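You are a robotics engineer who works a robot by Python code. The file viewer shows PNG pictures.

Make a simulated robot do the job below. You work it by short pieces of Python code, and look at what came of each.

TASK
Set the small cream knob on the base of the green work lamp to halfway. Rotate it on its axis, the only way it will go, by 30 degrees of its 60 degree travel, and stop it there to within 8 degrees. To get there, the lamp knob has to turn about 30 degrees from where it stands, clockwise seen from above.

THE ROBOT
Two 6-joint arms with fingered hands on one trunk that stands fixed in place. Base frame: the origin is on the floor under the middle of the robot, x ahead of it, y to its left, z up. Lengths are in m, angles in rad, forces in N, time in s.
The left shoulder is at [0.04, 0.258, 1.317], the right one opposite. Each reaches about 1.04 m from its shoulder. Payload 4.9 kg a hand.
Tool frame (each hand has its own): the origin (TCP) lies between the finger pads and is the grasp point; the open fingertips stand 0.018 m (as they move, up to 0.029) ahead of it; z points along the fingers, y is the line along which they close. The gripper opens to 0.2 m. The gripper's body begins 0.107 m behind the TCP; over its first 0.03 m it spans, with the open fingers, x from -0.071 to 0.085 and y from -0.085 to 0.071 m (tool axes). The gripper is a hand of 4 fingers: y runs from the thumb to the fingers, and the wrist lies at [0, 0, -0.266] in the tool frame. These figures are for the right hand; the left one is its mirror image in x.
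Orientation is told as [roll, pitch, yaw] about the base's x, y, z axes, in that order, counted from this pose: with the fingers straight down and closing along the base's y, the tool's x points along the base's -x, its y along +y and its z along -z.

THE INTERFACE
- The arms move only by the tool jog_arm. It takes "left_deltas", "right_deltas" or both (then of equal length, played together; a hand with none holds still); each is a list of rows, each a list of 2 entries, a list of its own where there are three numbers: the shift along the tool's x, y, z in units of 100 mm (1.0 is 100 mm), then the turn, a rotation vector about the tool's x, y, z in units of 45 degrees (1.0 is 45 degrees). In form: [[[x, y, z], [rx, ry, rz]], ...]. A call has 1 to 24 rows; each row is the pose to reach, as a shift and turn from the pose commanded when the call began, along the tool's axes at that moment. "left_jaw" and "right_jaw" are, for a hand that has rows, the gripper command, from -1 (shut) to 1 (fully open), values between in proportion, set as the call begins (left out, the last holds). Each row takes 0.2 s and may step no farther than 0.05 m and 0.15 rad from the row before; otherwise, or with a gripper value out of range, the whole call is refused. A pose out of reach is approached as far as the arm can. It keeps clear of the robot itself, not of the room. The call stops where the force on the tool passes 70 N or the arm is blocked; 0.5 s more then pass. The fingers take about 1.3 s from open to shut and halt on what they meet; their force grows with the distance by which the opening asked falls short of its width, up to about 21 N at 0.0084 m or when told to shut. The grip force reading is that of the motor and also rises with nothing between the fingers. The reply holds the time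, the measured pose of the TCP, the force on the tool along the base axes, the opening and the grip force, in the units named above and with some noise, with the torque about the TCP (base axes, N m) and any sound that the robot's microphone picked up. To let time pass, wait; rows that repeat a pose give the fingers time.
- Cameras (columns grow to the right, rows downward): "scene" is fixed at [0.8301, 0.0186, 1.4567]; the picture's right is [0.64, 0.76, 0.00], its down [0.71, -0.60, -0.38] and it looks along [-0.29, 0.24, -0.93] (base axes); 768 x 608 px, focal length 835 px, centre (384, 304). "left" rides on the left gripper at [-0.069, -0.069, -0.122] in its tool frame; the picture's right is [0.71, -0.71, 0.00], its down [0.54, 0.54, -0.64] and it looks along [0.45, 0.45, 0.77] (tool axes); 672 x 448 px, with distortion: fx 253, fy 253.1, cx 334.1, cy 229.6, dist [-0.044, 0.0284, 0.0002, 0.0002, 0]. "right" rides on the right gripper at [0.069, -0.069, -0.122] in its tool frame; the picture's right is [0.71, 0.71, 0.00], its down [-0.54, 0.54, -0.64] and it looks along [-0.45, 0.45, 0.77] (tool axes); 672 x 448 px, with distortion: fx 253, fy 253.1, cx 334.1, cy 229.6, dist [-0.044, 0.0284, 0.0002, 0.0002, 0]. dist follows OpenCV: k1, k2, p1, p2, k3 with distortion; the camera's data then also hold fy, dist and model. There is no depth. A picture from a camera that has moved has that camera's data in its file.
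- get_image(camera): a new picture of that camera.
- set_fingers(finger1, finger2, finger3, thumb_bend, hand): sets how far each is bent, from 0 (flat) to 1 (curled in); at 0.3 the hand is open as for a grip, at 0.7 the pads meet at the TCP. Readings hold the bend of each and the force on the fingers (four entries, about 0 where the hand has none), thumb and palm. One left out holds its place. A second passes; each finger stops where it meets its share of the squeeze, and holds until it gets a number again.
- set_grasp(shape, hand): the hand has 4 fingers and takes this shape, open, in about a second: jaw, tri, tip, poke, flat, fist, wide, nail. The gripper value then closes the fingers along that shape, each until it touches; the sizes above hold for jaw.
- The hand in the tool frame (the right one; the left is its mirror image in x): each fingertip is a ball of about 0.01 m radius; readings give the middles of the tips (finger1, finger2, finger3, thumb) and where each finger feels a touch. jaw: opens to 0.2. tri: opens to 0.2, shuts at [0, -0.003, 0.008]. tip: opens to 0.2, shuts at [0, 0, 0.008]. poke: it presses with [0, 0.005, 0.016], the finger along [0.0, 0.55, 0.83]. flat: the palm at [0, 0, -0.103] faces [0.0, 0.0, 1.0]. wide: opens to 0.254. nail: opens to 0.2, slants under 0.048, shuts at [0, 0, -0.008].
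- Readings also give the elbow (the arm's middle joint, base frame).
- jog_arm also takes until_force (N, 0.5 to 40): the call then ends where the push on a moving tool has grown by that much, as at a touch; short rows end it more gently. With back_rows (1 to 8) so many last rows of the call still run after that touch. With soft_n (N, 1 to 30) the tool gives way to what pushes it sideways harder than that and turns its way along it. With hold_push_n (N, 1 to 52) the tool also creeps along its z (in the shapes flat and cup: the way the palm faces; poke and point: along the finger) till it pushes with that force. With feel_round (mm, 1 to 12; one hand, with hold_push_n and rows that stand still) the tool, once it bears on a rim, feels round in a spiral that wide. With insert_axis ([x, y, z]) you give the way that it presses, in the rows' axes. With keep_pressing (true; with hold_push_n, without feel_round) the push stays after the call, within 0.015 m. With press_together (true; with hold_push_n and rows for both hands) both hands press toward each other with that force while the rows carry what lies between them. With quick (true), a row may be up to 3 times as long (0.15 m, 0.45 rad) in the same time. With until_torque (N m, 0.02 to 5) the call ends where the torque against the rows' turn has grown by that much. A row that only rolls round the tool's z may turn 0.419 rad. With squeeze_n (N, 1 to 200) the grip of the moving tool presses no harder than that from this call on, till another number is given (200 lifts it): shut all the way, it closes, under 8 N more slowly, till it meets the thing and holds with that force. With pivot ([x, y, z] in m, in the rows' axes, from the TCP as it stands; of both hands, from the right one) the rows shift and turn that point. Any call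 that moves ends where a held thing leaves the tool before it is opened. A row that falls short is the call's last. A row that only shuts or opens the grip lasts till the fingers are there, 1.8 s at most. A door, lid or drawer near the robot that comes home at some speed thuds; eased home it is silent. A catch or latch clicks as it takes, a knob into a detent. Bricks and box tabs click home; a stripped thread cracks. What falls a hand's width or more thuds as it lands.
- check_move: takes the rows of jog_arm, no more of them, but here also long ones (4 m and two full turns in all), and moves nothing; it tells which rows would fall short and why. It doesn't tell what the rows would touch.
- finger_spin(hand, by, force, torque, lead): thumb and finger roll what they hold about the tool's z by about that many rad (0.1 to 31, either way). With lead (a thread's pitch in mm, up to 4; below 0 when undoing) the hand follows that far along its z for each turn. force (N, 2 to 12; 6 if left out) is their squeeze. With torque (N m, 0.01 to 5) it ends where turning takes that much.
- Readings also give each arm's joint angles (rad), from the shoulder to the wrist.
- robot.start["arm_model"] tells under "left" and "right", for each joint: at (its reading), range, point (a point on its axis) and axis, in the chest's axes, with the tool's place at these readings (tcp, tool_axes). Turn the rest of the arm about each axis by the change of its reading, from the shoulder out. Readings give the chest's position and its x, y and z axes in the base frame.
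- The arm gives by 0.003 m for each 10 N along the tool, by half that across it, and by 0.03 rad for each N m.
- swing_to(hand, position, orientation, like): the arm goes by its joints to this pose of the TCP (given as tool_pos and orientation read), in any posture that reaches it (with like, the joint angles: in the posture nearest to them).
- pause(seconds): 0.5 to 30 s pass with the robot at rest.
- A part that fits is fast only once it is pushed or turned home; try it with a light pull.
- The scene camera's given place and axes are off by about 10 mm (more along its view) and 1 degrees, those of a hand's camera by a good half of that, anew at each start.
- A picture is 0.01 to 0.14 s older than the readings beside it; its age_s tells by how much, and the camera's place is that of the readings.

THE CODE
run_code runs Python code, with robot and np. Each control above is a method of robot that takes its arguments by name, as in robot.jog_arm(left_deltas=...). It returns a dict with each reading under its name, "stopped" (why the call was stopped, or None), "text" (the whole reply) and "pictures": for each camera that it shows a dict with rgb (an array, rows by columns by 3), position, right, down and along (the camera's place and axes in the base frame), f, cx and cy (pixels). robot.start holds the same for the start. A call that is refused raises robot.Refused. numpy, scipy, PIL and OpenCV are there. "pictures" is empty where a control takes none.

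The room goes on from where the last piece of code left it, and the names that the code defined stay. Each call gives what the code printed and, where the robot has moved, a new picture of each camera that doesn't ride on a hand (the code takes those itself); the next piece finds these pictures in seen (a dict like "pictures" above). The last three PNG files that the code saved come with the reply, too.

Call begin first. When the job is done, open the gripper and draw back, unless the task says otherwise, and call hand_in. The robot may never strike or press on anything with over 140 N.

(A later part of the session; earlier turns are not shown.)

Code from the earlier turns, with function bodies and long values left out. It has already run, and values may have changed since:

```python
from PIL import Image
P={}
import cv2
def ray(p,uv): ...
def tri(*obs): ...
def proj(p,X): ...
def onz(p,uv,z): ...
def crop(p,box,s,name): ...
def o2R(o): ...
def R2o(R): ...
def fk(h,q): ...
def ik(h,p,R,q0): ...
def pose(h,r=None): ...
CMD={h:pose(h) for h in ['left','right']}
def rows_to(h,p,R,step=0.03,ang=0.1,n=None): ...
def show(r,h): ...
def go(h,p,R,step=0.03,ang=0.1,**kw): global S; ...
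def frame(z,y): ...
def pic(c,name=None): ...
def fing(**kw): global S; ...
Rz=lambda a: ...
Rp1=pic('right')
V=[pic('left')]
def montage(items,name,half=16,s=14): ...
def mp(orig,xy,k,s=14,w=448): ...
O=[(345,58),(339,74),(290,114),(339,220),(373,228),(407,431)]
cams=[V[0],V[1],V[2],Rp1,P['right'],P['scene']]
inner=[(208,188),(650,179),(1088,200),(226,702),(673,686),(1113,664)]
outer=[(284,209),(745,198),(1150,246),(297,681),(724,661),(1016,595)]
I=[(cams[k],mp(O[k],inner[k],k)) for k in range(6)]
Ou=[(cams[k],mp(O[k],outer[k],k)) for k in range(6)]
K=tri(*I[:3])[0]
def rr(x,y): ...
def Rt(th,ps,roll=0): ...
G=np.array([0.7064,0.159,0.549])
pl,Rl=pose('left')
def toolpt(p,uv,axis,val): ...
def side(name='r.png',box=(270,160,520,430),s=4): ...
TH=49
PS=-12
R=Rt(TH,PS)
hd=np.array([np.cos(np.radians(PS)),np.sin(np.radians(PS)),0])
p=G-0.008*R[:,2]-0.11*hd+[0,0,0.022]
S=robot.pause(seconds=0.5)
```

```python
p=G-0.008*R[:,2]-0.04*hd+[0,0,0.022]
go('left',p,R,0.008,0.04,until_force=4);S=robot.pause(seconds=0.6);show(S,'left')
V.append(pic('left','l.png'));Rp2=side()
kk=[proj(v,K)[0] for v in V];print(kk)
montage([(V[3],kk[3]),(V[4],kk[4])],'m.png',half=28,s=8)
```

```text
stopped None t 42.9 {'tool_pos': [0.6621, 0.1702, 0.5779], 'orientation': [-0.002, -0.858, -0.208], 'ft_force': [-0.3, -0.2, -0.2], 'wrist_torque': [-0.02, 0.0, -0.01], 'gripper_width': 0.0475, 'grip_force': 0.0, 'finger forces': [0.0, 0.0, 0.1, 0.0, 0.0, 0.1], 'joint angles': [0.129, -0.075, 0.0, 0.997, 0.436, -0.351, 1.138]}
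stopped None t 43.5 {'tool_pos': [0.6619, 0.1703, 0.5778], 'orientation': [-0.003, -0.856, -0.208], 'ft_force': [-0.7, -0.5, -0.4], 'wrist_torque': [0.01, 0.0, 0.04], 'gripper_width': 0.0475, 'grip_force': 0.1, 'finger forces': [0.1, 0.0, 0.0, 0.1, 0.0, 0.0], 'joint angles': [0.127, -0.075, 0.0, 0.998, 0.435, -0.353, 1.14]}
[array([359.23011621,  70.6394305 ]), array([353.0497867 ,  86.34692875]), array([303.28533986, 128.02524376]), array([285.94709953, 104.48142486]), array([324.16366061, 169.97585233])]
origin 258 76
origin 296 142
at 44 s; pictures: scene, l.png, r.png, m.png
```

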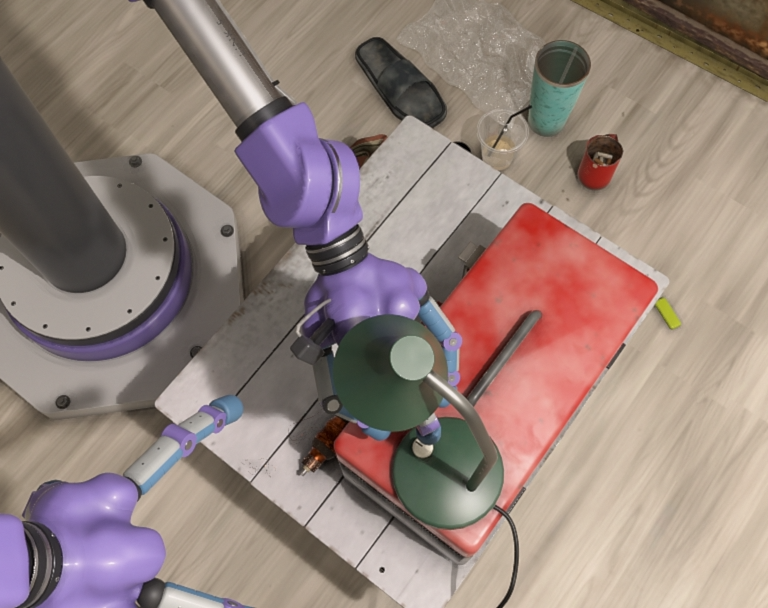

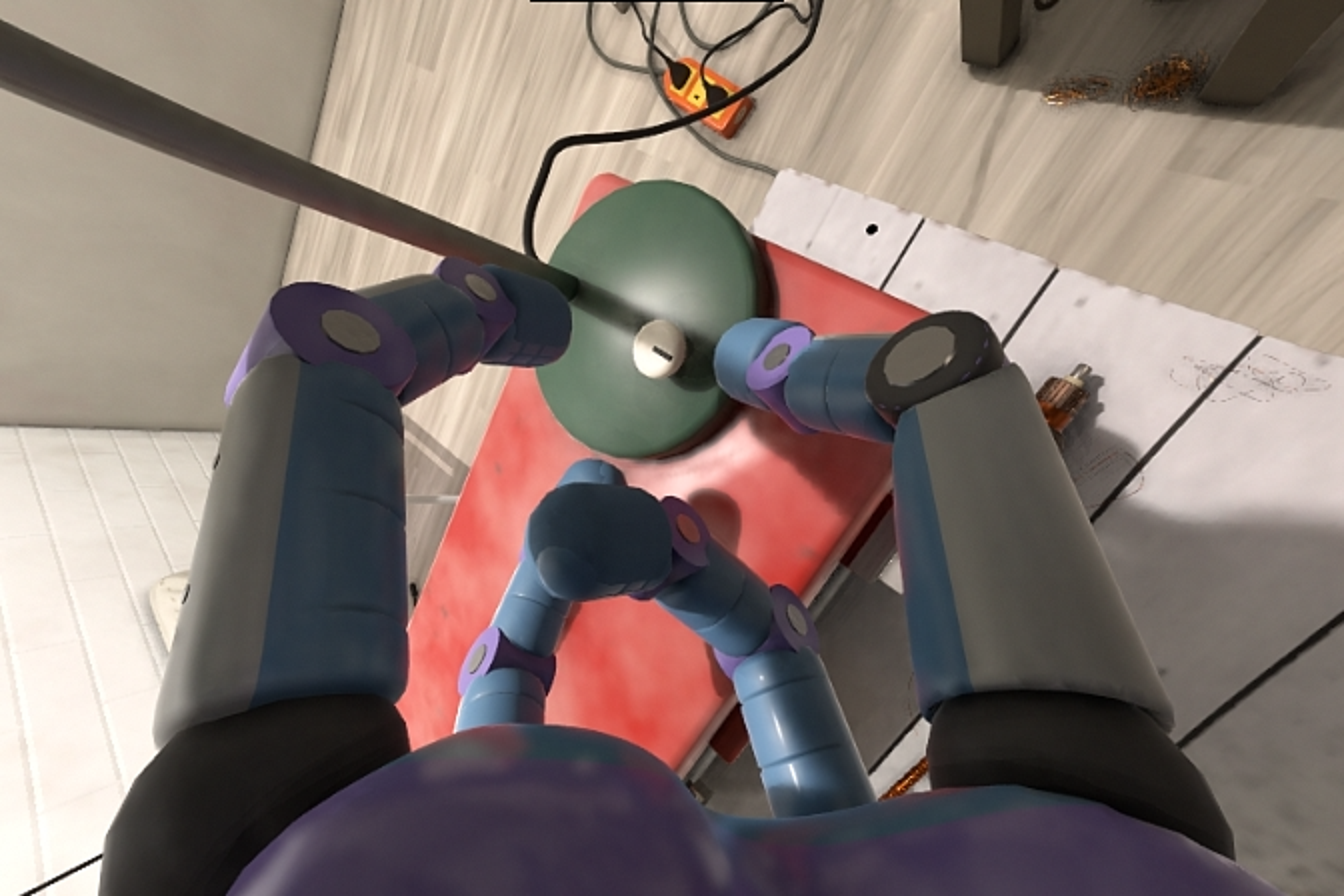

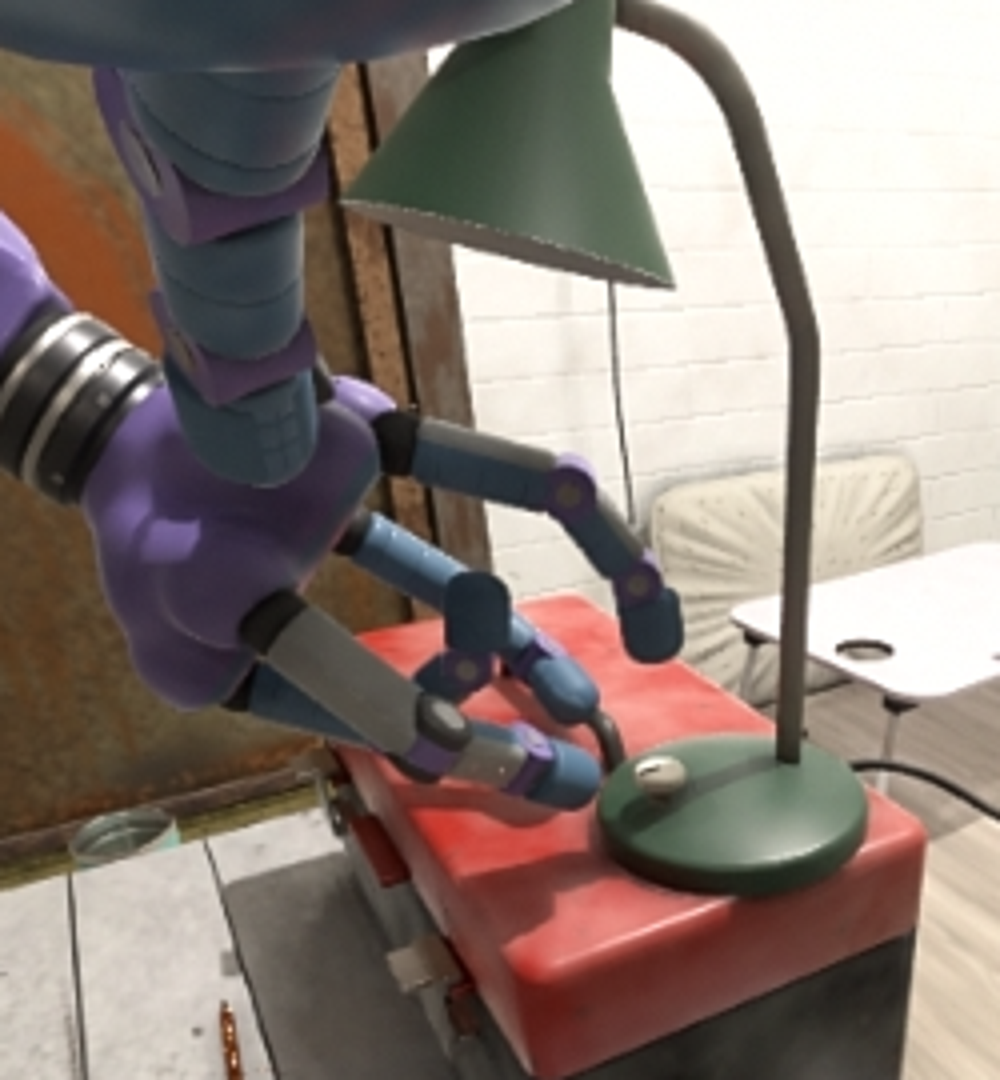

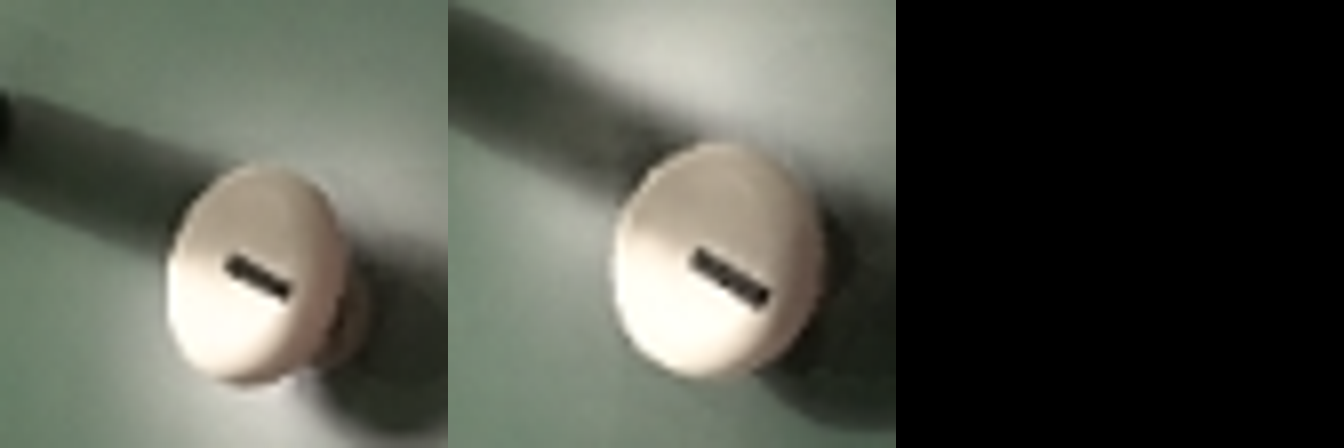

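```python
I3=(V[3],(258+226/8-.5,76+264/8-.5));I4=(V[4],(296+(692-448)/8-.5,142+257/8-.5))
print(tri(I[0],I[1],I[2],I3,I4), tri(I[0],I[1],I[2],I3,I4,I[3]))
K=tri(I[0],I[1],I[2],I3,I4)[0]
def rect(p,C,half=0.02,n=320):
    g=(np.arange(n)-(n-1)/2)*2*half/n
    X=np.stack(np.meshgrid(g,-g),-1).reshape(-1,2)
    X=np.c_[X+C[:2],np.full(len(X),C[2])]
    uv=proj(p,X).reshape(n,n,2).astype(np.float32)
    return cv2.remap(p['rgb'],uv[...,0],uv[...,1],cv2.INTER_CUBIC)
from scipy import ndimage as ndi
def pointer(p,C,n=320,half=0.02):
    im=rect(p,C,half,n);g=im.astype(float)[...,0]
    bg=ndi.grey_closing(g,size=(35,35));d=(bg-g)/np.maximum(bg,1)
    d[bg<0.55*np.percentile(g[100:220,100:220],90)]=0
    yy,xx=np.mgrid[:n,:n]
    d[np.hypot(xx-n/2,yy-n/2)>110]=0
    lab,m=ndi.label(d>0.45*d.max())
    best=max(range(1,m+1),key=lambda k:d[lab==k].sum())
    w=d*(lab==best);w/=w.sum();cx=(w*xx).sum();cy=(w*yy).sum()
    cov=np.array([[(w*a*b).sum() for a in (xx-cx,cy-yy)] for b in (xx-cx,cy-yy)])
    ev,vec=np.linalg.eigh(cov);v=vec[:,1]
    if v[0]>0:v=-v
    im=im.copy();cv2.line(im,(int(cx-v[0]*70),int(cy+v[1]*70)),(int(cx+v[0]*70),int(cy-v[1]*70)),(255,0,0),1)
    cv2.circle(im,(n//2,n//2),int(0.0115/half*n/2),(0,0,255),1)
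    return np.degrees(np.arctan2(v[1],v[0]))%360,im
res=[pointer(v,K) for v in V]+[pointer(P['scene'],onz(*I[5],K[2]))]
print([round(a,1) for a,_ in res])
Image.fromarray(np.vstack([np.hstack([r[1] for r in res[:3]]),np.hstack([r[1] for r in res[3:]])])).save('m.png')
# fingertips overlay
pl,Rl=pose('left')
def overlay(p,name,box,s,rot=0):
    pl,Rl=pose('left')
    im=np.array(Image.fromarray(p['rgb']).crop(box).resize(((box[2]-box[0])*s,(box[3]-box[1])*s),Image.BICUBIC))
    for t in S['left_fingertips']:
        X=pl+Rl@np.array(t);uv=proj(p,X)[0];r=0.01*p['f']/((X-p['position'])@p['along'])
        cv2.circle(im,(int((uv[0]+.5-box[0])*s),int((uv[1]+.5-box[1])*s)),int(r*s),(255,255,0),1)
    uv=proj(p,K)[0];cv2.circle(im,(int((uv[0]+.5-box[0])*s),int((uv[1]+.5-box[1])*s)),3,(255,0,0),-1)
    Image.fromarray(im).rotate(rot).save(name)
overlay(V[4],'l.png',(230,110,420,310),5)
overlay(Rp2,'r.png',(320,210,420,290),10,180)
```

```text
(array([0.70298247, 0.15998046, 0.55487005]), [0.0007, 0.0008, 0.0016, 0.0015, 0.0011]) (array([0.70546168, 0.15976752, 0.55203676]), [0.0009, 0.0014, 0.0016, 0.0021, 0.0017, 0.0022])
[np.float64(192.3), np.float64(191.5), np.float64(191.7), np.float64(192.3), np.float64(192.8), np.float64(192.4)]
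at 44 s; pictures: m.png, l.png, r.png
```

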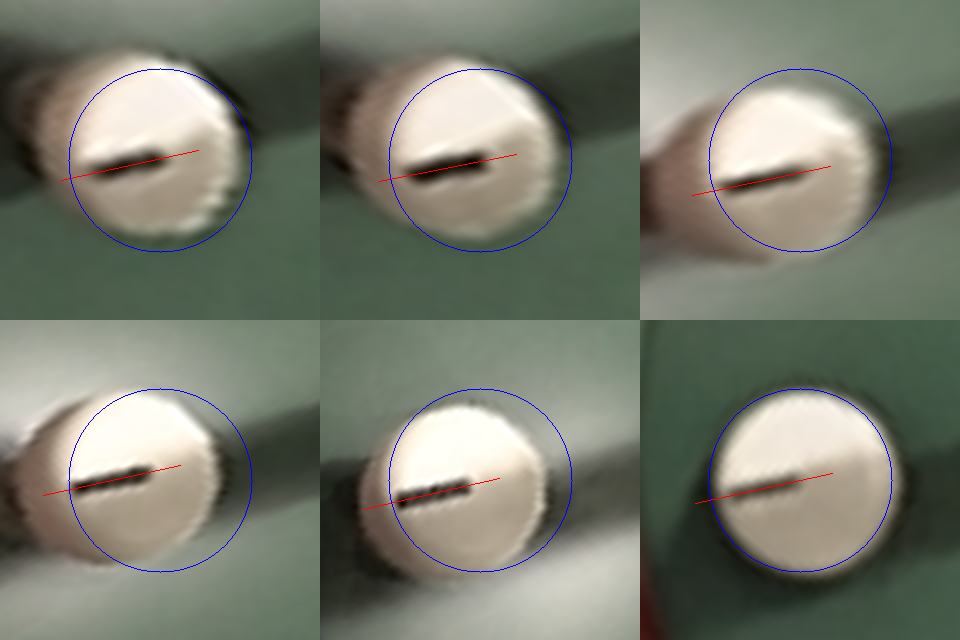

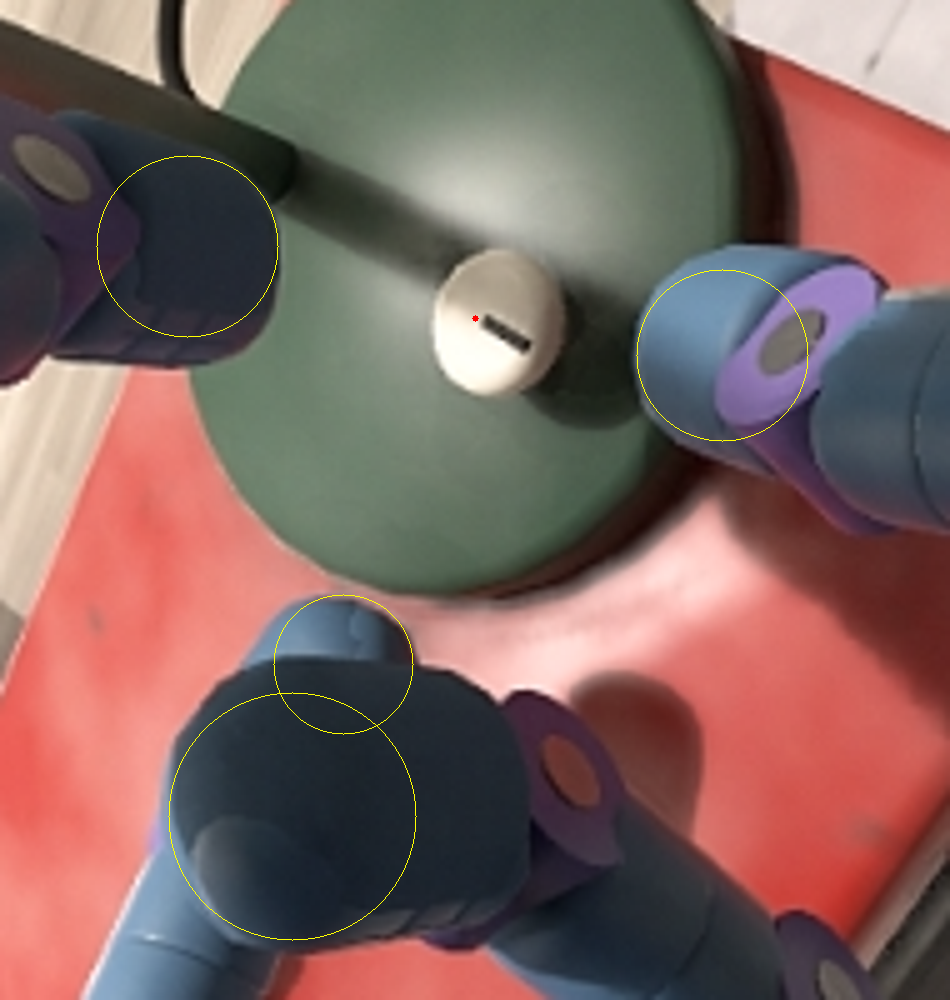

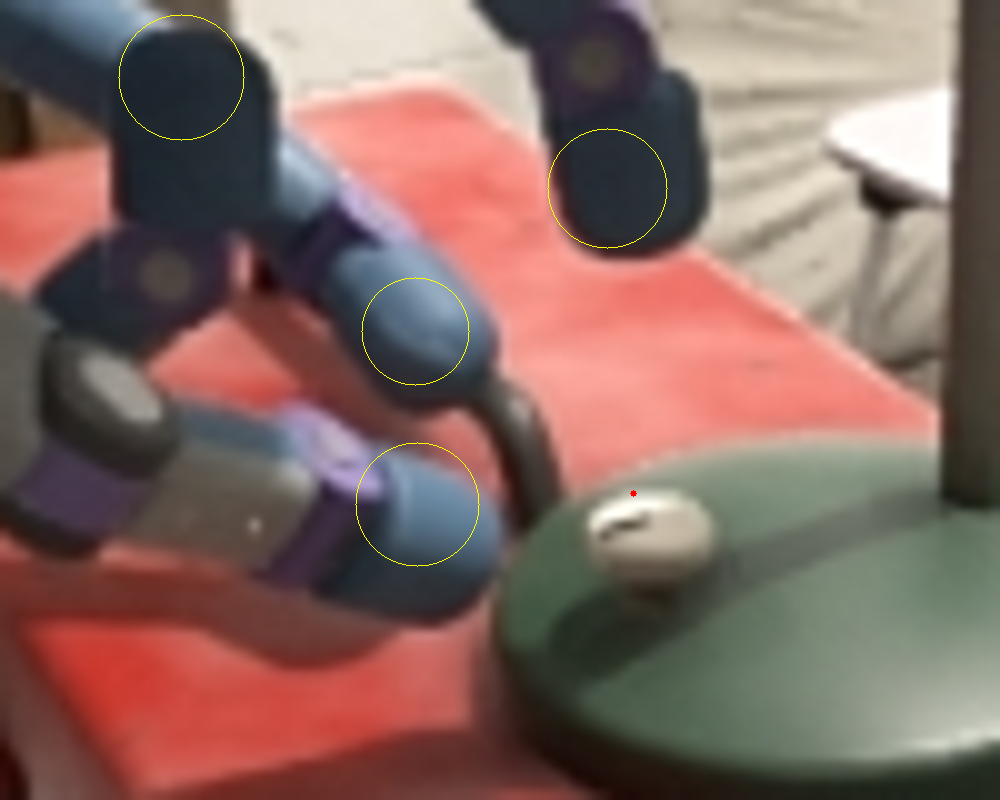

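```python
G=np.array([0.703,0.160,0.550])
def tipmid():
    pl,Rl=pose('left');t=np.array(S['left_fingertips']);return pl+Rl@(t[1]+t[3])/2
print(tipmid(),CMD['left'][0]+0.008*CMD['left'][1][:,2])
def servo(g,R,step=0.004,ang=0.02,**kw):
    # command from the measured pose so that the tips' middle goes to g
    global S
    S=robot.pause(seconds=0.5);CMD['left']=pose('left')
    go('left',g-0.008*R[:,2],R,step,ang,**kw);S=robot.pause(seconds=0.6)
    print('tips',tipmid().round(4),'ori',np.degrees(S['left_orientation']).round(1),S['left_ft_force'],S['left_finger forces'])
servo(G+[0,0,0.012],R,until_force=2.5)
V.append(pic('left'));Rp3=pic('right')
overlay(V[-1],'l.png',(230,110,420,310),5)
overlay(Rp3,'r.png',(320,200,420,280),10,180)
```

```text
[0.66794078 0.16976676 0.57237601] [0.6672741  0.16731647 0.571     ]
stopped None t 46.5 {'tool_pos': [0.6973, 0.1602, 0.5671], 'orientation': [0.0, -0.856, -0.208], 'ft_force': [-0.7, 0.2, -0.3], 'wrist_torque': [0.01, 0.01, -0.03], 'gripper_width': 0.0475, 'grip_force': 0.1, 'finger forces': [0.1, 0.1, 0.1, 0.0, 0.0, 0.1], 'joint angles': [0.283, -0.082, 0.0, 0.757, 0.485, -0.253, 1.042]}
tips [0.7031 0.1598 0.5616] ori [ -0.1 -49.  -11.9] [1.3, 0.4, 0.3] [0.0, 0.0, 0.0, 0.0, 0.0, 0.0]
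at 47 s; pictures: scene, l.png, r.png
```

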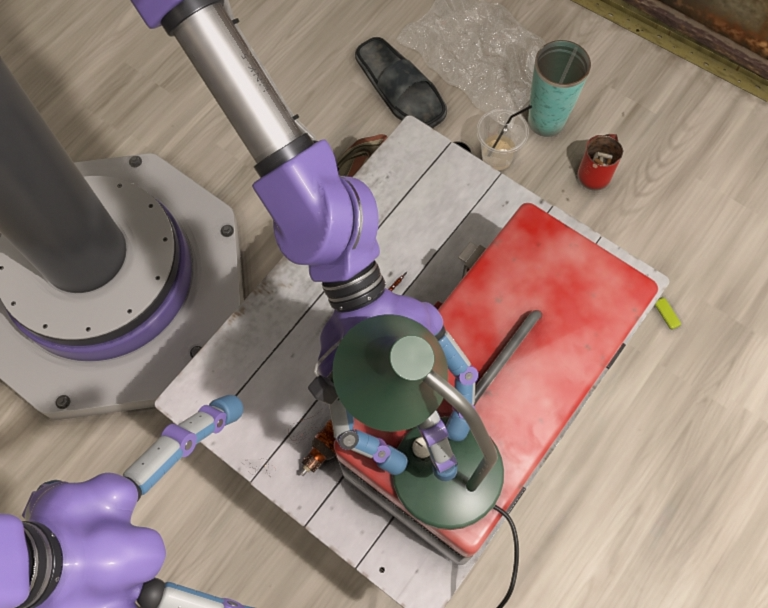

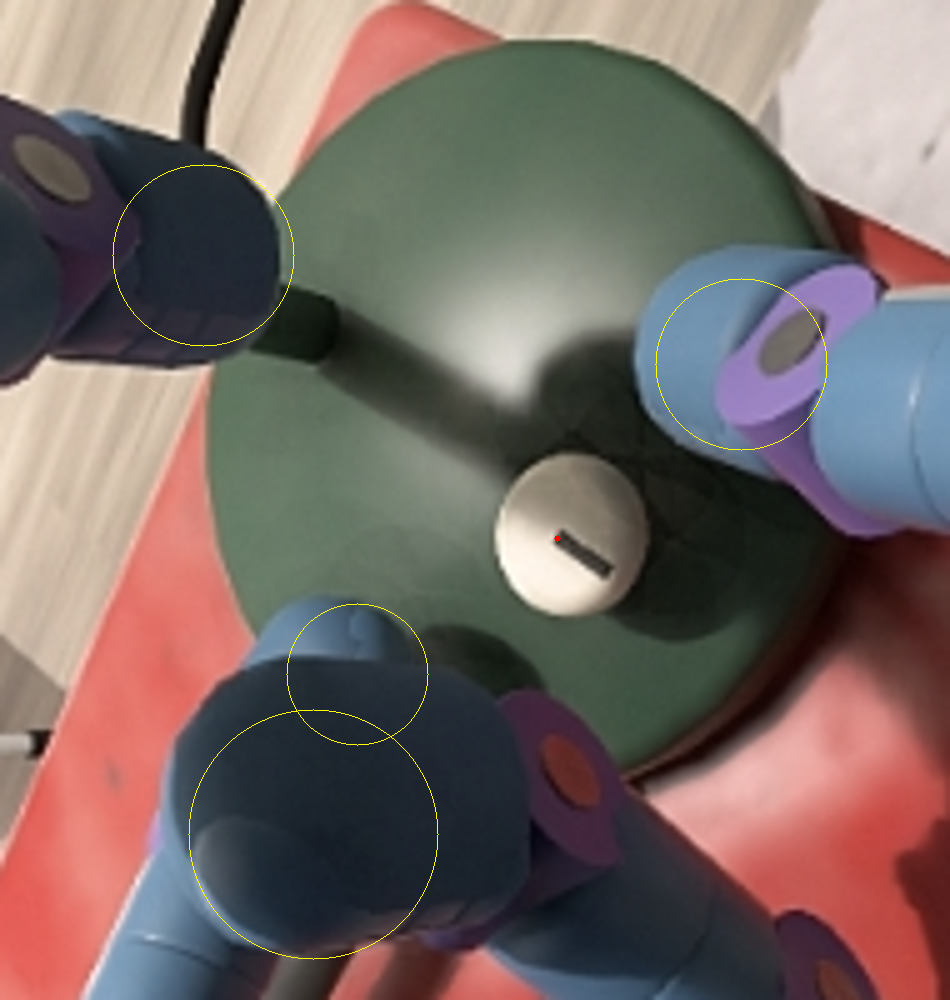

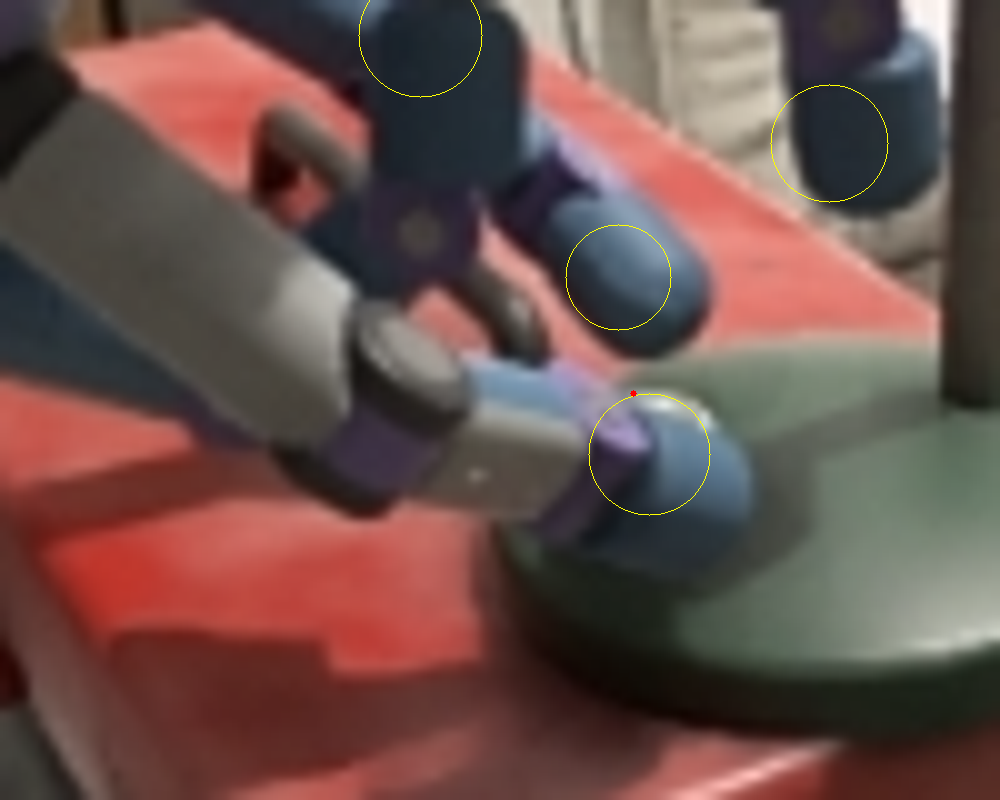

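```python
for i in range(3):
    r=robot.get_image(camera='left');p=r['pictures']['left']
    if 'left_tool_pos' in r: pl,Rl=pose('left',r)
    else: pl,Rl=pose('left')
    print(pl,p['position'],(Rl.T@(p['position']-pl)).round(4),(Rl.T@p['along']).round(4),(Rl.T@p['right']).round(4))
print(V[-1]['position'],V[-2]['position'])
pl,Rl=np.array([0.6619, 0.1703, 0.5778]),o2R([-0.003, -0.856, -0.208]);p=V[4]
print((Rl.T@(p['position']-pl)).round(4),(Rl.T@p['along']).round(4),(Rl.T@p['right']).round(4))
print(fk('left',S['left_joint angles'])[0],S['left_tool_pos'])
```

```text
[0.6971 0.1603 0.567 ] [0.6381 0.1041 0.6986] [-0.069  -0.0674 -0.1211] [0.4521 0.455  0.7672] [ 7.088e-01 -7.054e-01  7.000e-04]
[0.6971 0.1603 0.567 ] [0.6381 0.1041 0.6986] [-0.069  -0.0674 -0.1211] [0.4521 0.455  0.7672] [ 7.088e-01 -7.054e-01  7.000e-04]
[0.6971 0.1603 0.567 ] [0.6381 0.1041 0.6986] [-0.069  -0.0674 -0.1211] [0.4521 0.455  0.7672] [ 7.088e-01 -7.054e-01  7.000e-04]
[0.6381 0.1041 0.6986] [0.6005 0.1136 0.7096]
[-0.0678 -0.0685 -0.1227] [0.4552 0.4539 0.7661] [ 0.7073 -0.7069 -0.0014]
[0.6974764  0.16001444 0.5656099 ] [0.6971, 0.1603, 0.567]
at 47 s; pictures: none, as the robot has not moved
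```

```python
fing(finger2=0.62,thumb_bend=0.62)
servo(G,R,step=0.0015,until_force=2.0)
V.append(pic('left'));Rp3=pic('right')
overlay(V[-1],'l.png',(270,150,400,280),8)
overlay(Rp3,'r.png',(320,200,420,280),10,180)
```

```text
[0.53, 0.62, 1.0, 0.62] [[-0.052, -0.0006, 0.0086], [0.0002, 0.0298, 0.0083], [-0.0253, 0.0002, -0.056], [0.0002, -0.0299, 0.008]] [0.0, 0.0, 0.0, 0.0, 0.0, 0.1] 0.0451 [-0.1, 0.1, 0.2] None
stopped stopped in row 8 (left hand): the force on the tool changed by as much as was asked; the commanded pose now lies on the row's line, as far along as the tool got t 50.6 {'tool_pos': [0.6963, 0.1604, 0.5578], 'orientation': [0.001, -0.857, -0.207], 'ft_force': [0.8, -0.2, 1.4], 'wrist_torque': [0.02, -0.02, 0.03], 'gripper_width': 0.0451, 'grip_force': 0.5, 'finger forces': [0.0, 1.9, 0.0, 0.1, 0.0, 0.0], 'joint angles': [0.302, -0.08, 0.0, 0.702, 0.553, -0.215, 0.953]}
tips [0.7015 0.1596 0.5522] ori [  0.1 -49.1 -12. ] [-1.4, 0.6, 3.0] [0.1, 4.0, 0.0, 0.1, 0.0, 0.0]
at 51 s; pictures: scene, l.png, r.png
```

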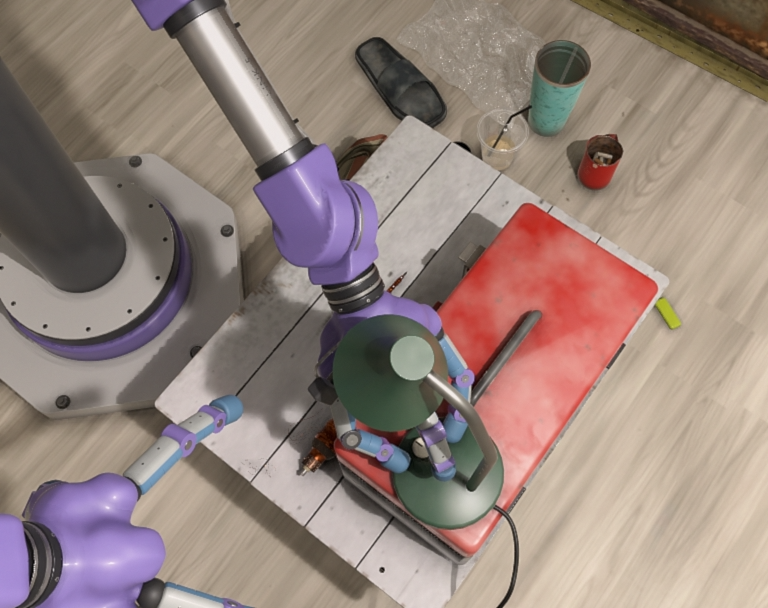

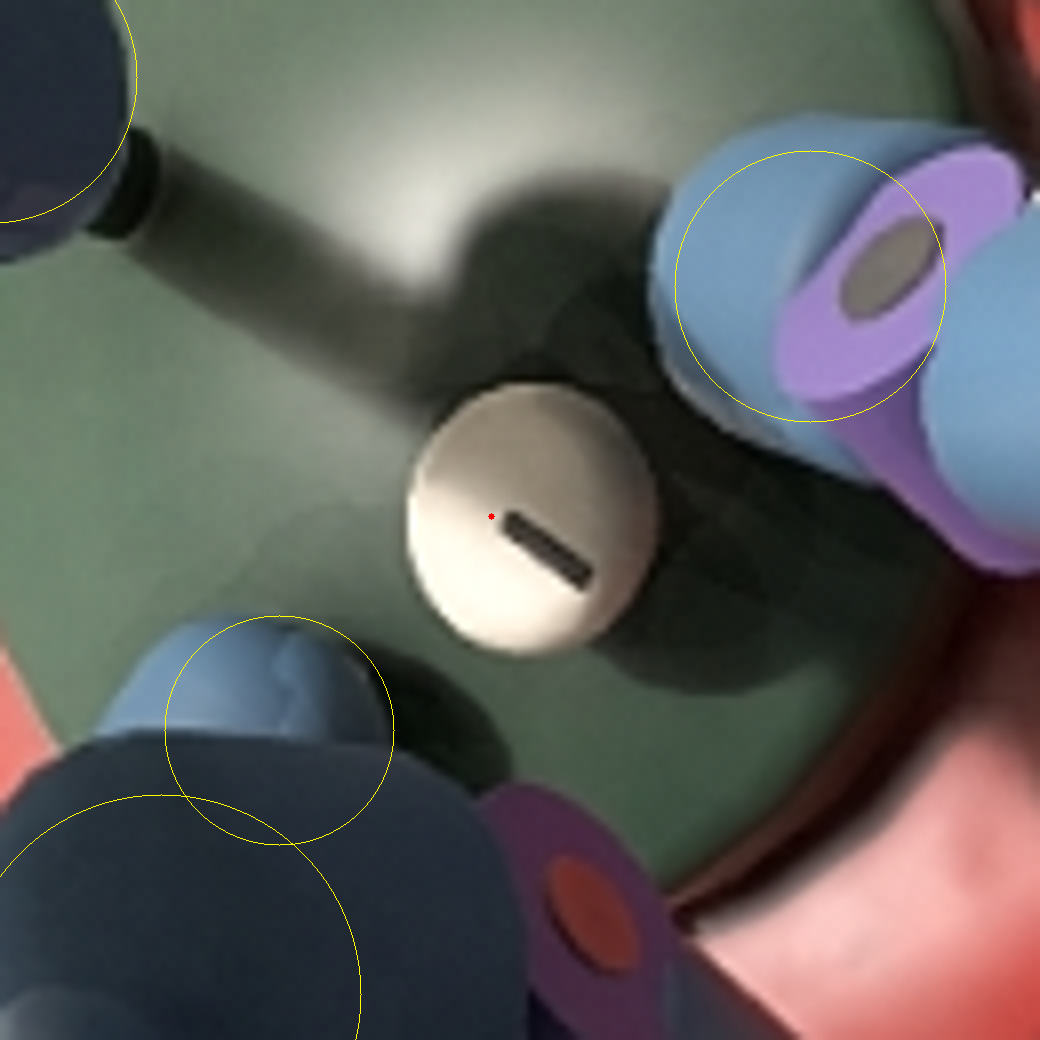

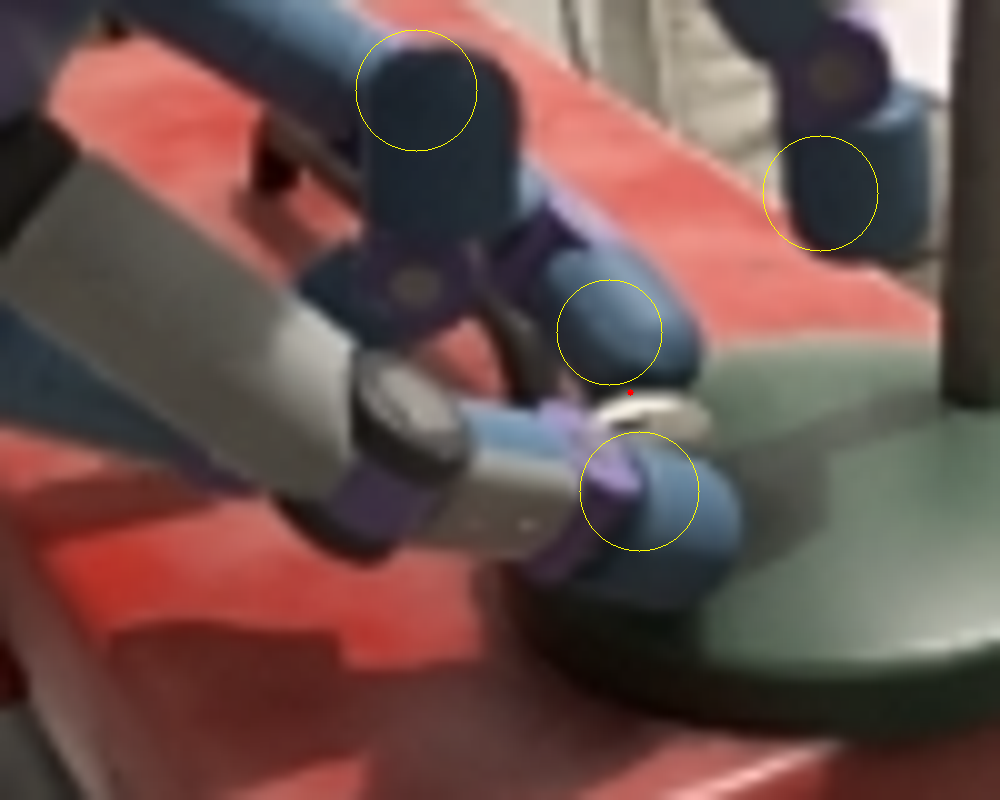

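```python
print('\n'.join(l for l in S['text'].split('\n') if not l.startswith('right')))
pl,Rl=pose('left')
for k in S:
    if 'touch' in k: print(k,S[k])
pc,Rc=CMD['left']
go('left',pc+[0,0,0.0015],Rc,0.001);S=robot.pause(seconds=0.6);print(tipmid(),S['left_ft_force'],S['left_finger forces'])
```

```text
t: 51.2
left_tool_pos: [0.6961, 0.1604, 0.5578]
left_orientation: [0.002, -0.857, -0.209]
left_ft_force: [-1.4, 0.6, 3.0]
left_mean force: [-0.11, -0.12, 2.82]
left_wrist_torque: [0.09, -0.03, 0.05]
left_gripper_width: 0.0451
left_grip_force: 2.0
left_shape: fingers
left_bend: [0.53, 0.62, 1.0, 0.62]
left_finger forces: [0.1, 4.0, 0.0, 0.1, 0.0, 0.0]
left_fingertips: [[-0.052, -0.0006, 0.0086], [0.0011, 0.0306, 0.0075], [-0.0253, 0.0002, -0.056], [0.0002, -0.0299, 0.008]]
left_touch: [-, [0.0066, 0.028, 0.0176], -, -]
left_joint angles: [0.302, -0.08, 0.0, 0.703, 0.552, -0.215, 0.953]
left_elbow: [0.1788, 0.2254, 0.9693]
chest position: [0.0006, 0.0, 1.316]
chest axes: [[1.0, 0.0, 0.0001], [0.0, 1.0, 0.0], [-0.0001, 0.0, 1.0]]
left_touch [None, [0.0066, 0.028, 0.0176], None, None]
stopped None t 52.1 {'tool_pos': [0.6967, 0.1594, 0.5585], 'orientation': [0.002, -0.857, -0.21], 'ft_force': [-0.3, -0.4, -0.5], 'wrist_torque': [-0.01, -0.01, -0.01], 'gripper_width': 0.0451, 'grip_force': 0.1, 'finger forces': [0.0, 0.0, 0.1, 0.0, 0.1, 0.0], 'joint angles': [0.3, -0.082, 0.0, 0.707, 0.538, -0.218, 0.967]}
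[0.70285086 0.157976   0.55318528] [0.5, -0.3, 0.4] [0.0, 0.0, 0.0, 0.0, 0.1, 0.0]
at 53 s; pictures: scene
```

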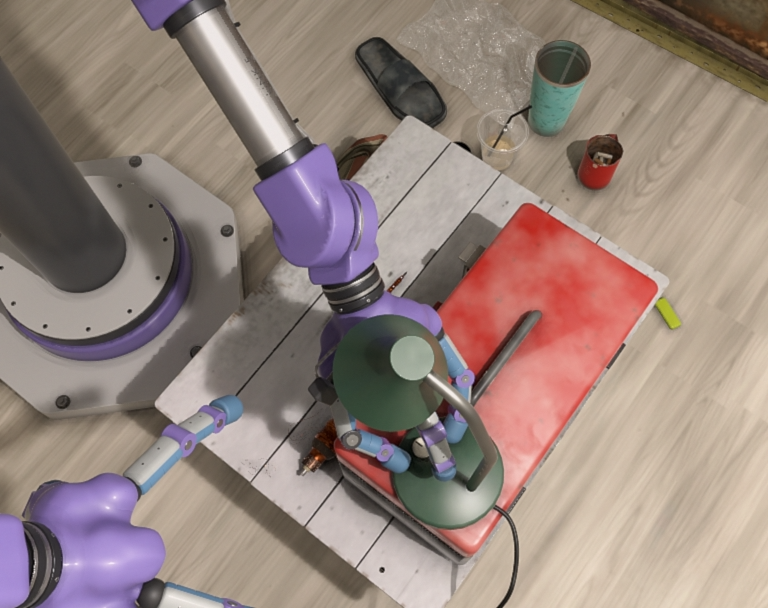

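```python
S=robot.jog_arm(left_deltas=[[[0,0,0],[0,0,0]]],squeeze_n=6)
print(S['left_shape'],S['left_bend'])
for b in [0.635,0.645,0.655]:
    fing(finger2=b,thumb_bend=b);print('    touch',S.get('left_touch'))
    if max(S['left_finger forces'])>1: break
V.append(pic('left'));Rp3=pic('right')
overlay(V[-1],'l.png',(270,150,400,280),8)
crop(Rp3,(320,200,420,280),10,'r.png');Image.open('r.png').rotate(180).save('r.png')
```

```text
fingers [0.53, 0.62, 1.0, 0.62]
[0.53, 0.63, 1.0, 0.63] [[-0.052, -0.0006, 0.0086], [0.0004, 0.0276, 0.0084], [-0.0253, 0.0002, -0.056], [-0.0005, -0.0281, 0.0076]] [0.0, 0.0, 0.0, 0.0, 0.0, 0.1] 0.0442 [0.5, 0.7, -1.1] None
    touch None
[0.53, 0.64, 1.0, 0.64] [[-0.052, -0.0006, 0.0086], [-0.0001, 0.0253, 0.0078], [-0.0253, 0.0002, -0.056], [0.0005, -0.0254, 0.0081]] [0.0, 0.0, 0.1, 0.0, 0.0, 0.0] 0.0428 [-0.4, -0.1, 0.2] None
    touch None
[0.53, 0.65, 1.0, 0.64] [[-0.052, -0.0006, 0.0086], [0.0, 0.023, 0.0079], [-0.0253, 0.0002, -0.056], [-0.0006, -0.0226, 0.0078]] [0.1, 0.0, 0.0, 0.0, 0.1, 0.0] 0.0422 [-0.1, -0.8, 0.1] None
    touch None
at 56 s; pictures: scene, l.png, r.png
```

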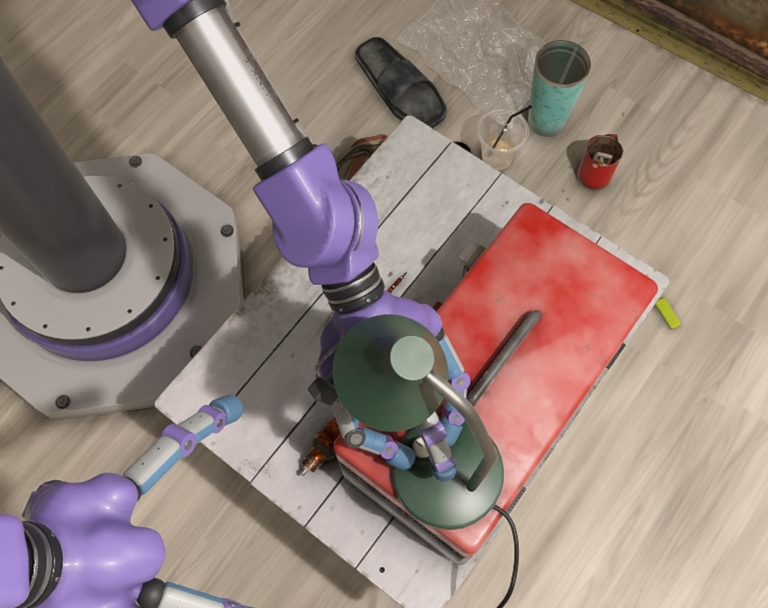

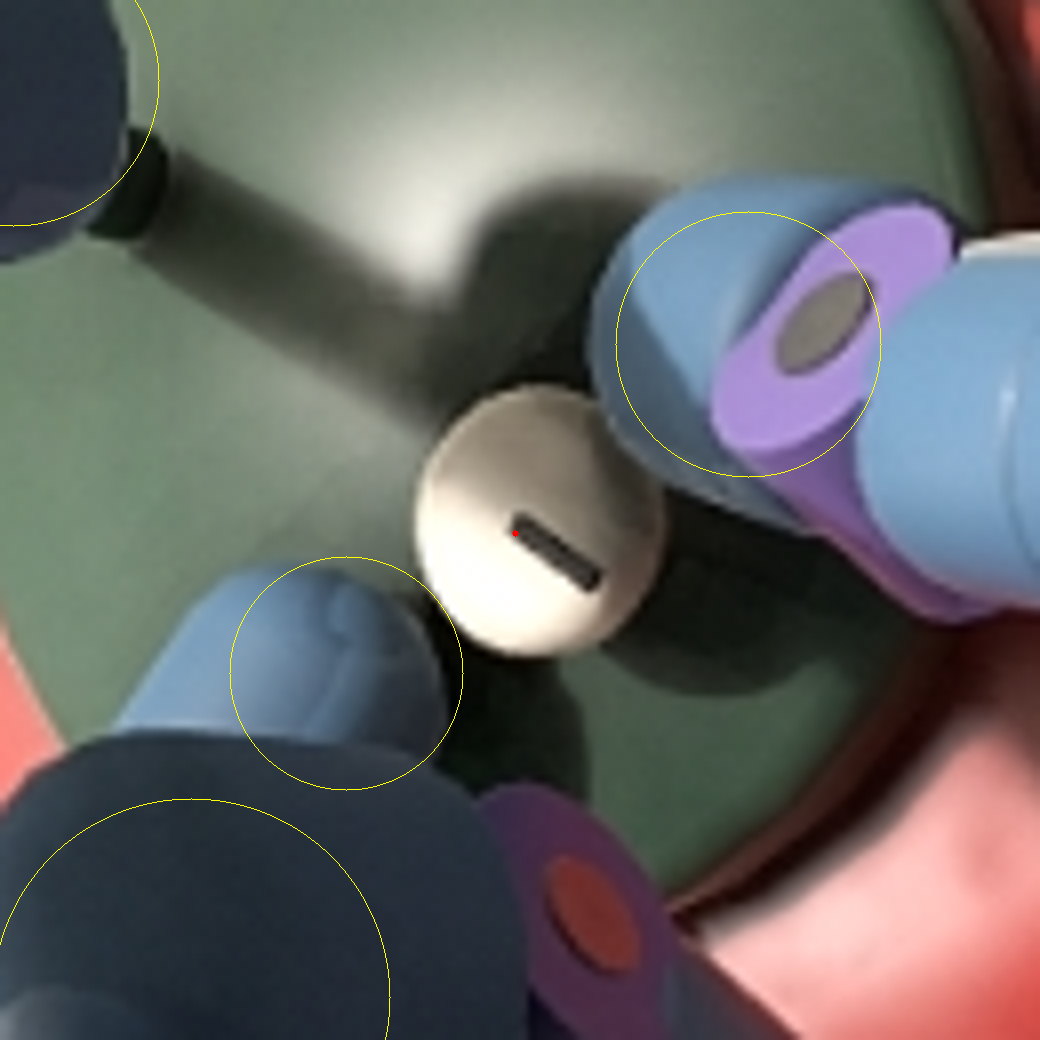

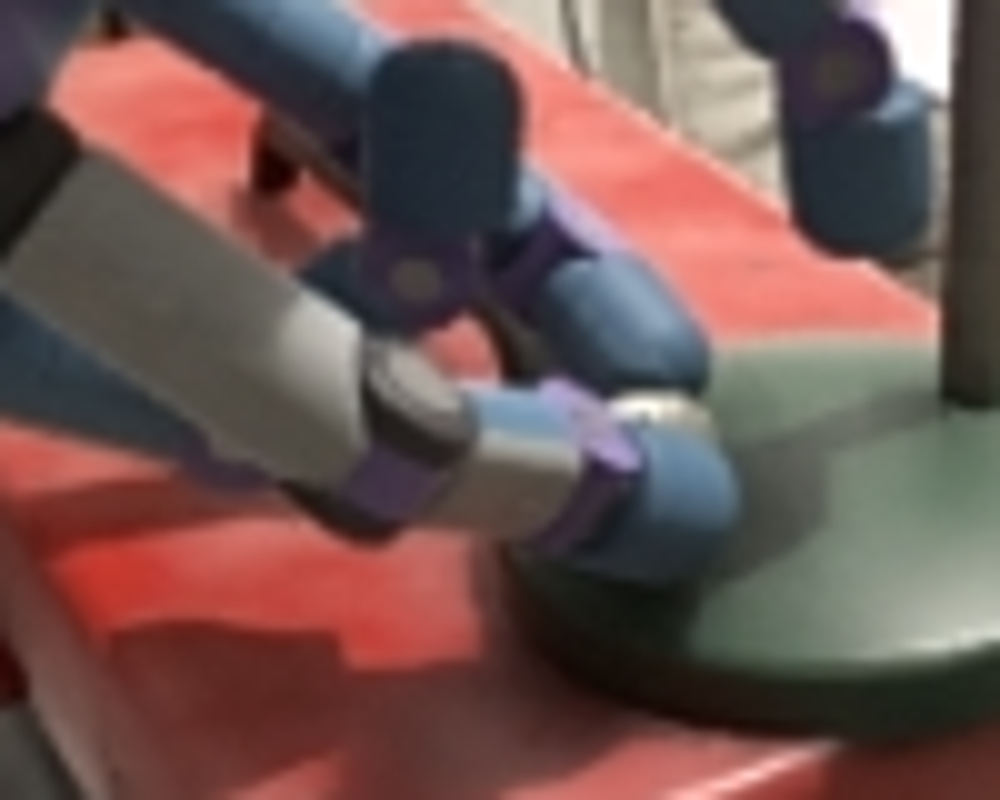

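```python
def lookknob(name='l.png'):
    p=pic('left');pl,Rl=pose('left')
    a,im=pointer(p,K)
    big=np.array(Image.fromarray(p['rgb']).crop((280,160,400,270)).resize((960,880),Image.BICUBIC))
    big[:320,:320]=im;Image.fromarray(big).save(name);print('pointer',round(a,1));return p
for b in [0.662,0.67,0.68]:
    fing(finger2=b,thumb_bend=b);print('    touch',S.get('left_touch'))
    f=S['left_finger forces']
    if f[1]>2 and max(f[3:])>2: break
S=robot.pause(seconds=0.8);print('\n'.join(l for l in S['text'].split('\n') if l.startswith('left')))
V.append(lookknob())
```

```text
[0.53, 0.66, 1.0, 0.66] [[-0.052, -0.0006, 0.0086], [0.0002, 0.0184, 0.0083], [-0.0253, 0.0002, -0.056], [-0.0006, -0.0203, 0.0082]] [0.0, 2.1, 0.1, 0.1, 1.7, 0.0] 0.041 [-1.3, -2.2, 0.7] None
    touch [None, [0.0043, 0.0157, 0.0151], None, [0.0012, -0.0109, 0.009]]
[0.53, 0.66, 1.0, 0.66] [[-0.052, -0.0006, 0.0086], [-0.0007, 0.0184, 0.008], [-0.0253, 0.0002, -0.056], [-0.0006, -0.0203, 0.0082]] [0.1, 3.3, 0.1, 0.0, 2.8, 0.0] 0.041 [0.7, -1.2, -0.1] None
    touch [None, [0.0031, 0.0127, 0.0133], None, [0.0013, -0.0123, 0.0085]]
left_tool_pos: [0.697, 0.1594, 0.559]
left_orientation: [0.002, -0.857, -0.212]
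left_ft_force: [1.1, -1.2, 1.3]
left_mean force: [0.31, -0.82, 1.19]
left_wrist_torque: [0.02, -0.01, -0.01]
left_gripper_width: 0.0408
left_grip_force: 4.2
left_shape: fingers
left_bend: [0.53, 0.66, 1.0, 0.67]
left_finger forces: [0.0, 4.2, 0.0, 0.0, 3.7, 0.0]
left_fingertips: [[-0.052, -0.0006, 0.0086], [-0.0007, 0.0184, 0.008], [-0.0253, 0.0002, -0.056], [-0.0004, -0.0185, 0.0091]]
left_touch: [-, [0.0024, 0.0121, 0.0121], -, [0.0015, -0.0108, 0.009]]
left_joint angles: [0.3, -0.082, 0.0, 0.709, 0.538, -0.218, 0.967]
left_elbow: [0.1827, 0.2245, 0.9725]
pointer 189.9
at 59 s; pictures: scene, l.png
```

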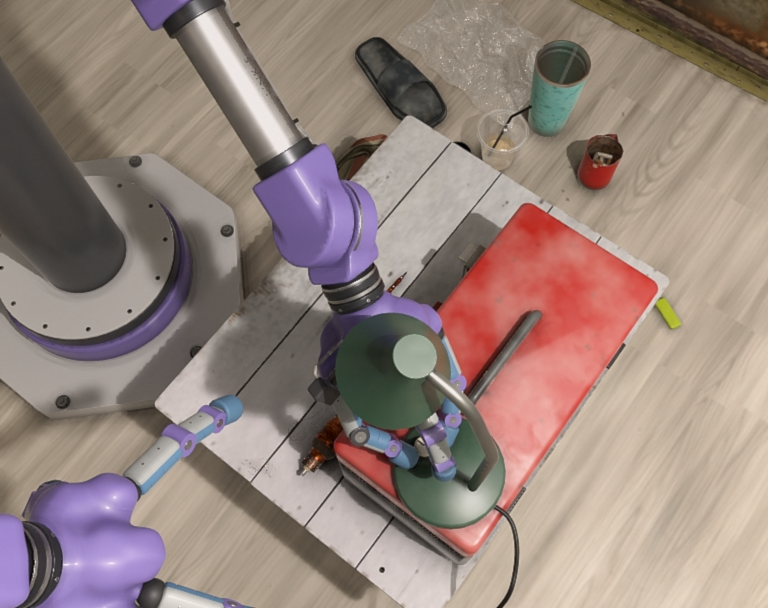

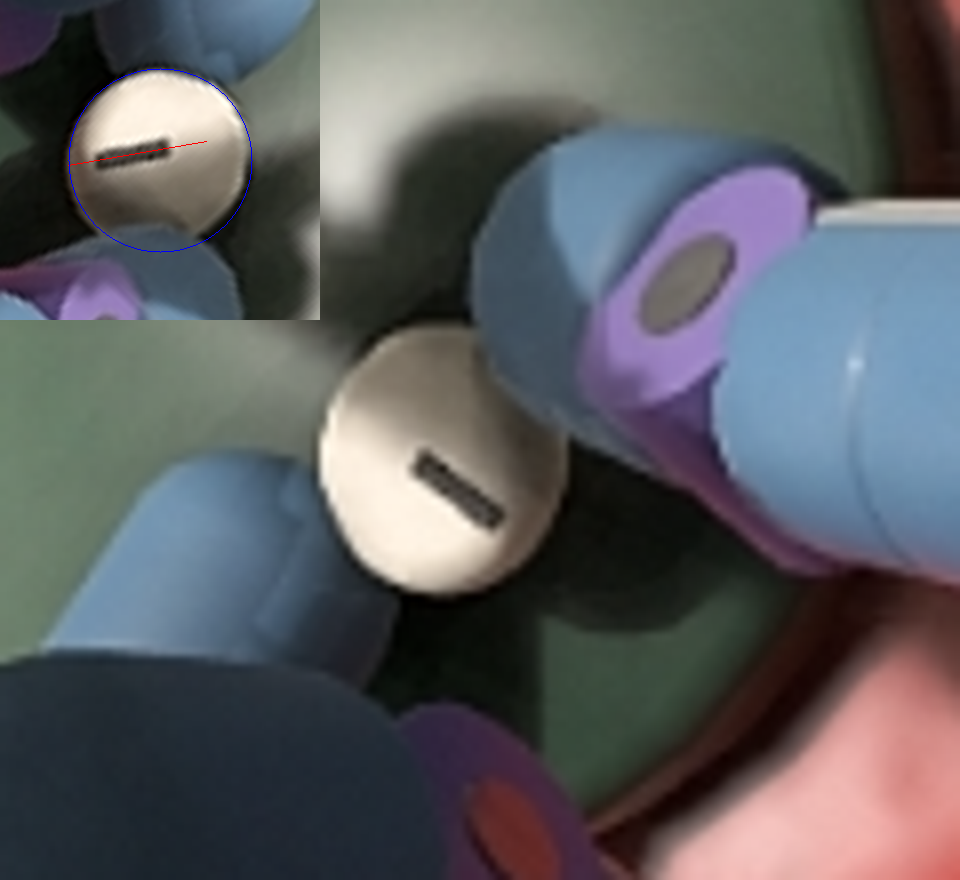

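```python
def lampstate(p):
    im=p['rgb'].astype(float)
    # centre of the pale top of the shade
    x0,y0=380,325;sub=im[y0:y0+65,x0:x0+70]
    m=(sub.sum(2)>400)&(sub[...,1]>sub[...,0]+4)
    lab,n=ndi.label(ndi.binary_opening(m,iterations=3));k=np.argmax(ndi.sum(m,lab,range(1,n+1)))+1
    c=ndi.center_of_mass(lab==k);return round(x0+c[1],1),round(y0+c[0],1)
print('shade top start',lampstate(P['scene']),'now',lampstate(seen['scene']))
def turn(deg,dz=0.0,per=1.25,**kw):
    global S
    pl,Rl=pose('left');n=int(np.ceil(abs(deg)/per))
    ax=Rl.T@np.array([0,0,1.])
    rows=[[list(ax*dz*min(1,2*k/n)*10),list(ax*deg/45*k/n)] for k in range(1,n+1)]
    S=robot.jog_arm(left_deltas=rows,pivot=[0,0,0.0085],**kw);show(S,'left')
    S=robot.pause(seconds=0.6);CMD['left']=pose('left')
    print('tips',tipmid().round(4),'ori',np.degrees(S['left_orientation']).round(1),S.get('left_mean force'),S['left_finger forces'],S.get('left_touch'))
turn(-10,dz=0.0007)
V.append(lookknob());sc=pic('scene');print(lampstate(sc))
```

```text
shade top start (np.float64(411.8), np.float64(357.5)) now (np.float64(414.5), np.float64(355.9))
stopped None t 61.4 {'tool_pos': [0.6972, 0.1624, 0.5604], 'orientation': [0.006, -0.859, -0.386], 'ft_force': [-0.8, -1.0, 0.5], 'wrist_torque': [-0.01, -0.04, 0.05], 'gripper_width': 0.0405, 'grip_force': 4.0, 'finger forces': [0.0, 3.7, 0.0, 0.0, 3.4, 0.0], 'joint angles': [0.332, -0.031, 0.0, 0.675, 1.035, -0.365, 0.469]}
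tips [0.7026 0.1599 0.5543] ori [  0.3 -49.2 -22.1] [-0.16, -0.73, 0.99] [0.0, 3.8, 0.0, 0.0, 3.6, 0.0] [None, [0.0039, 0.012, 0.0122], None, [0.0023, -0.0111, 0.0097]]
pointer 187.8
(np.float64(414.7), np.float64(355.7))
at 62 s; pictures: scene, l.png
```

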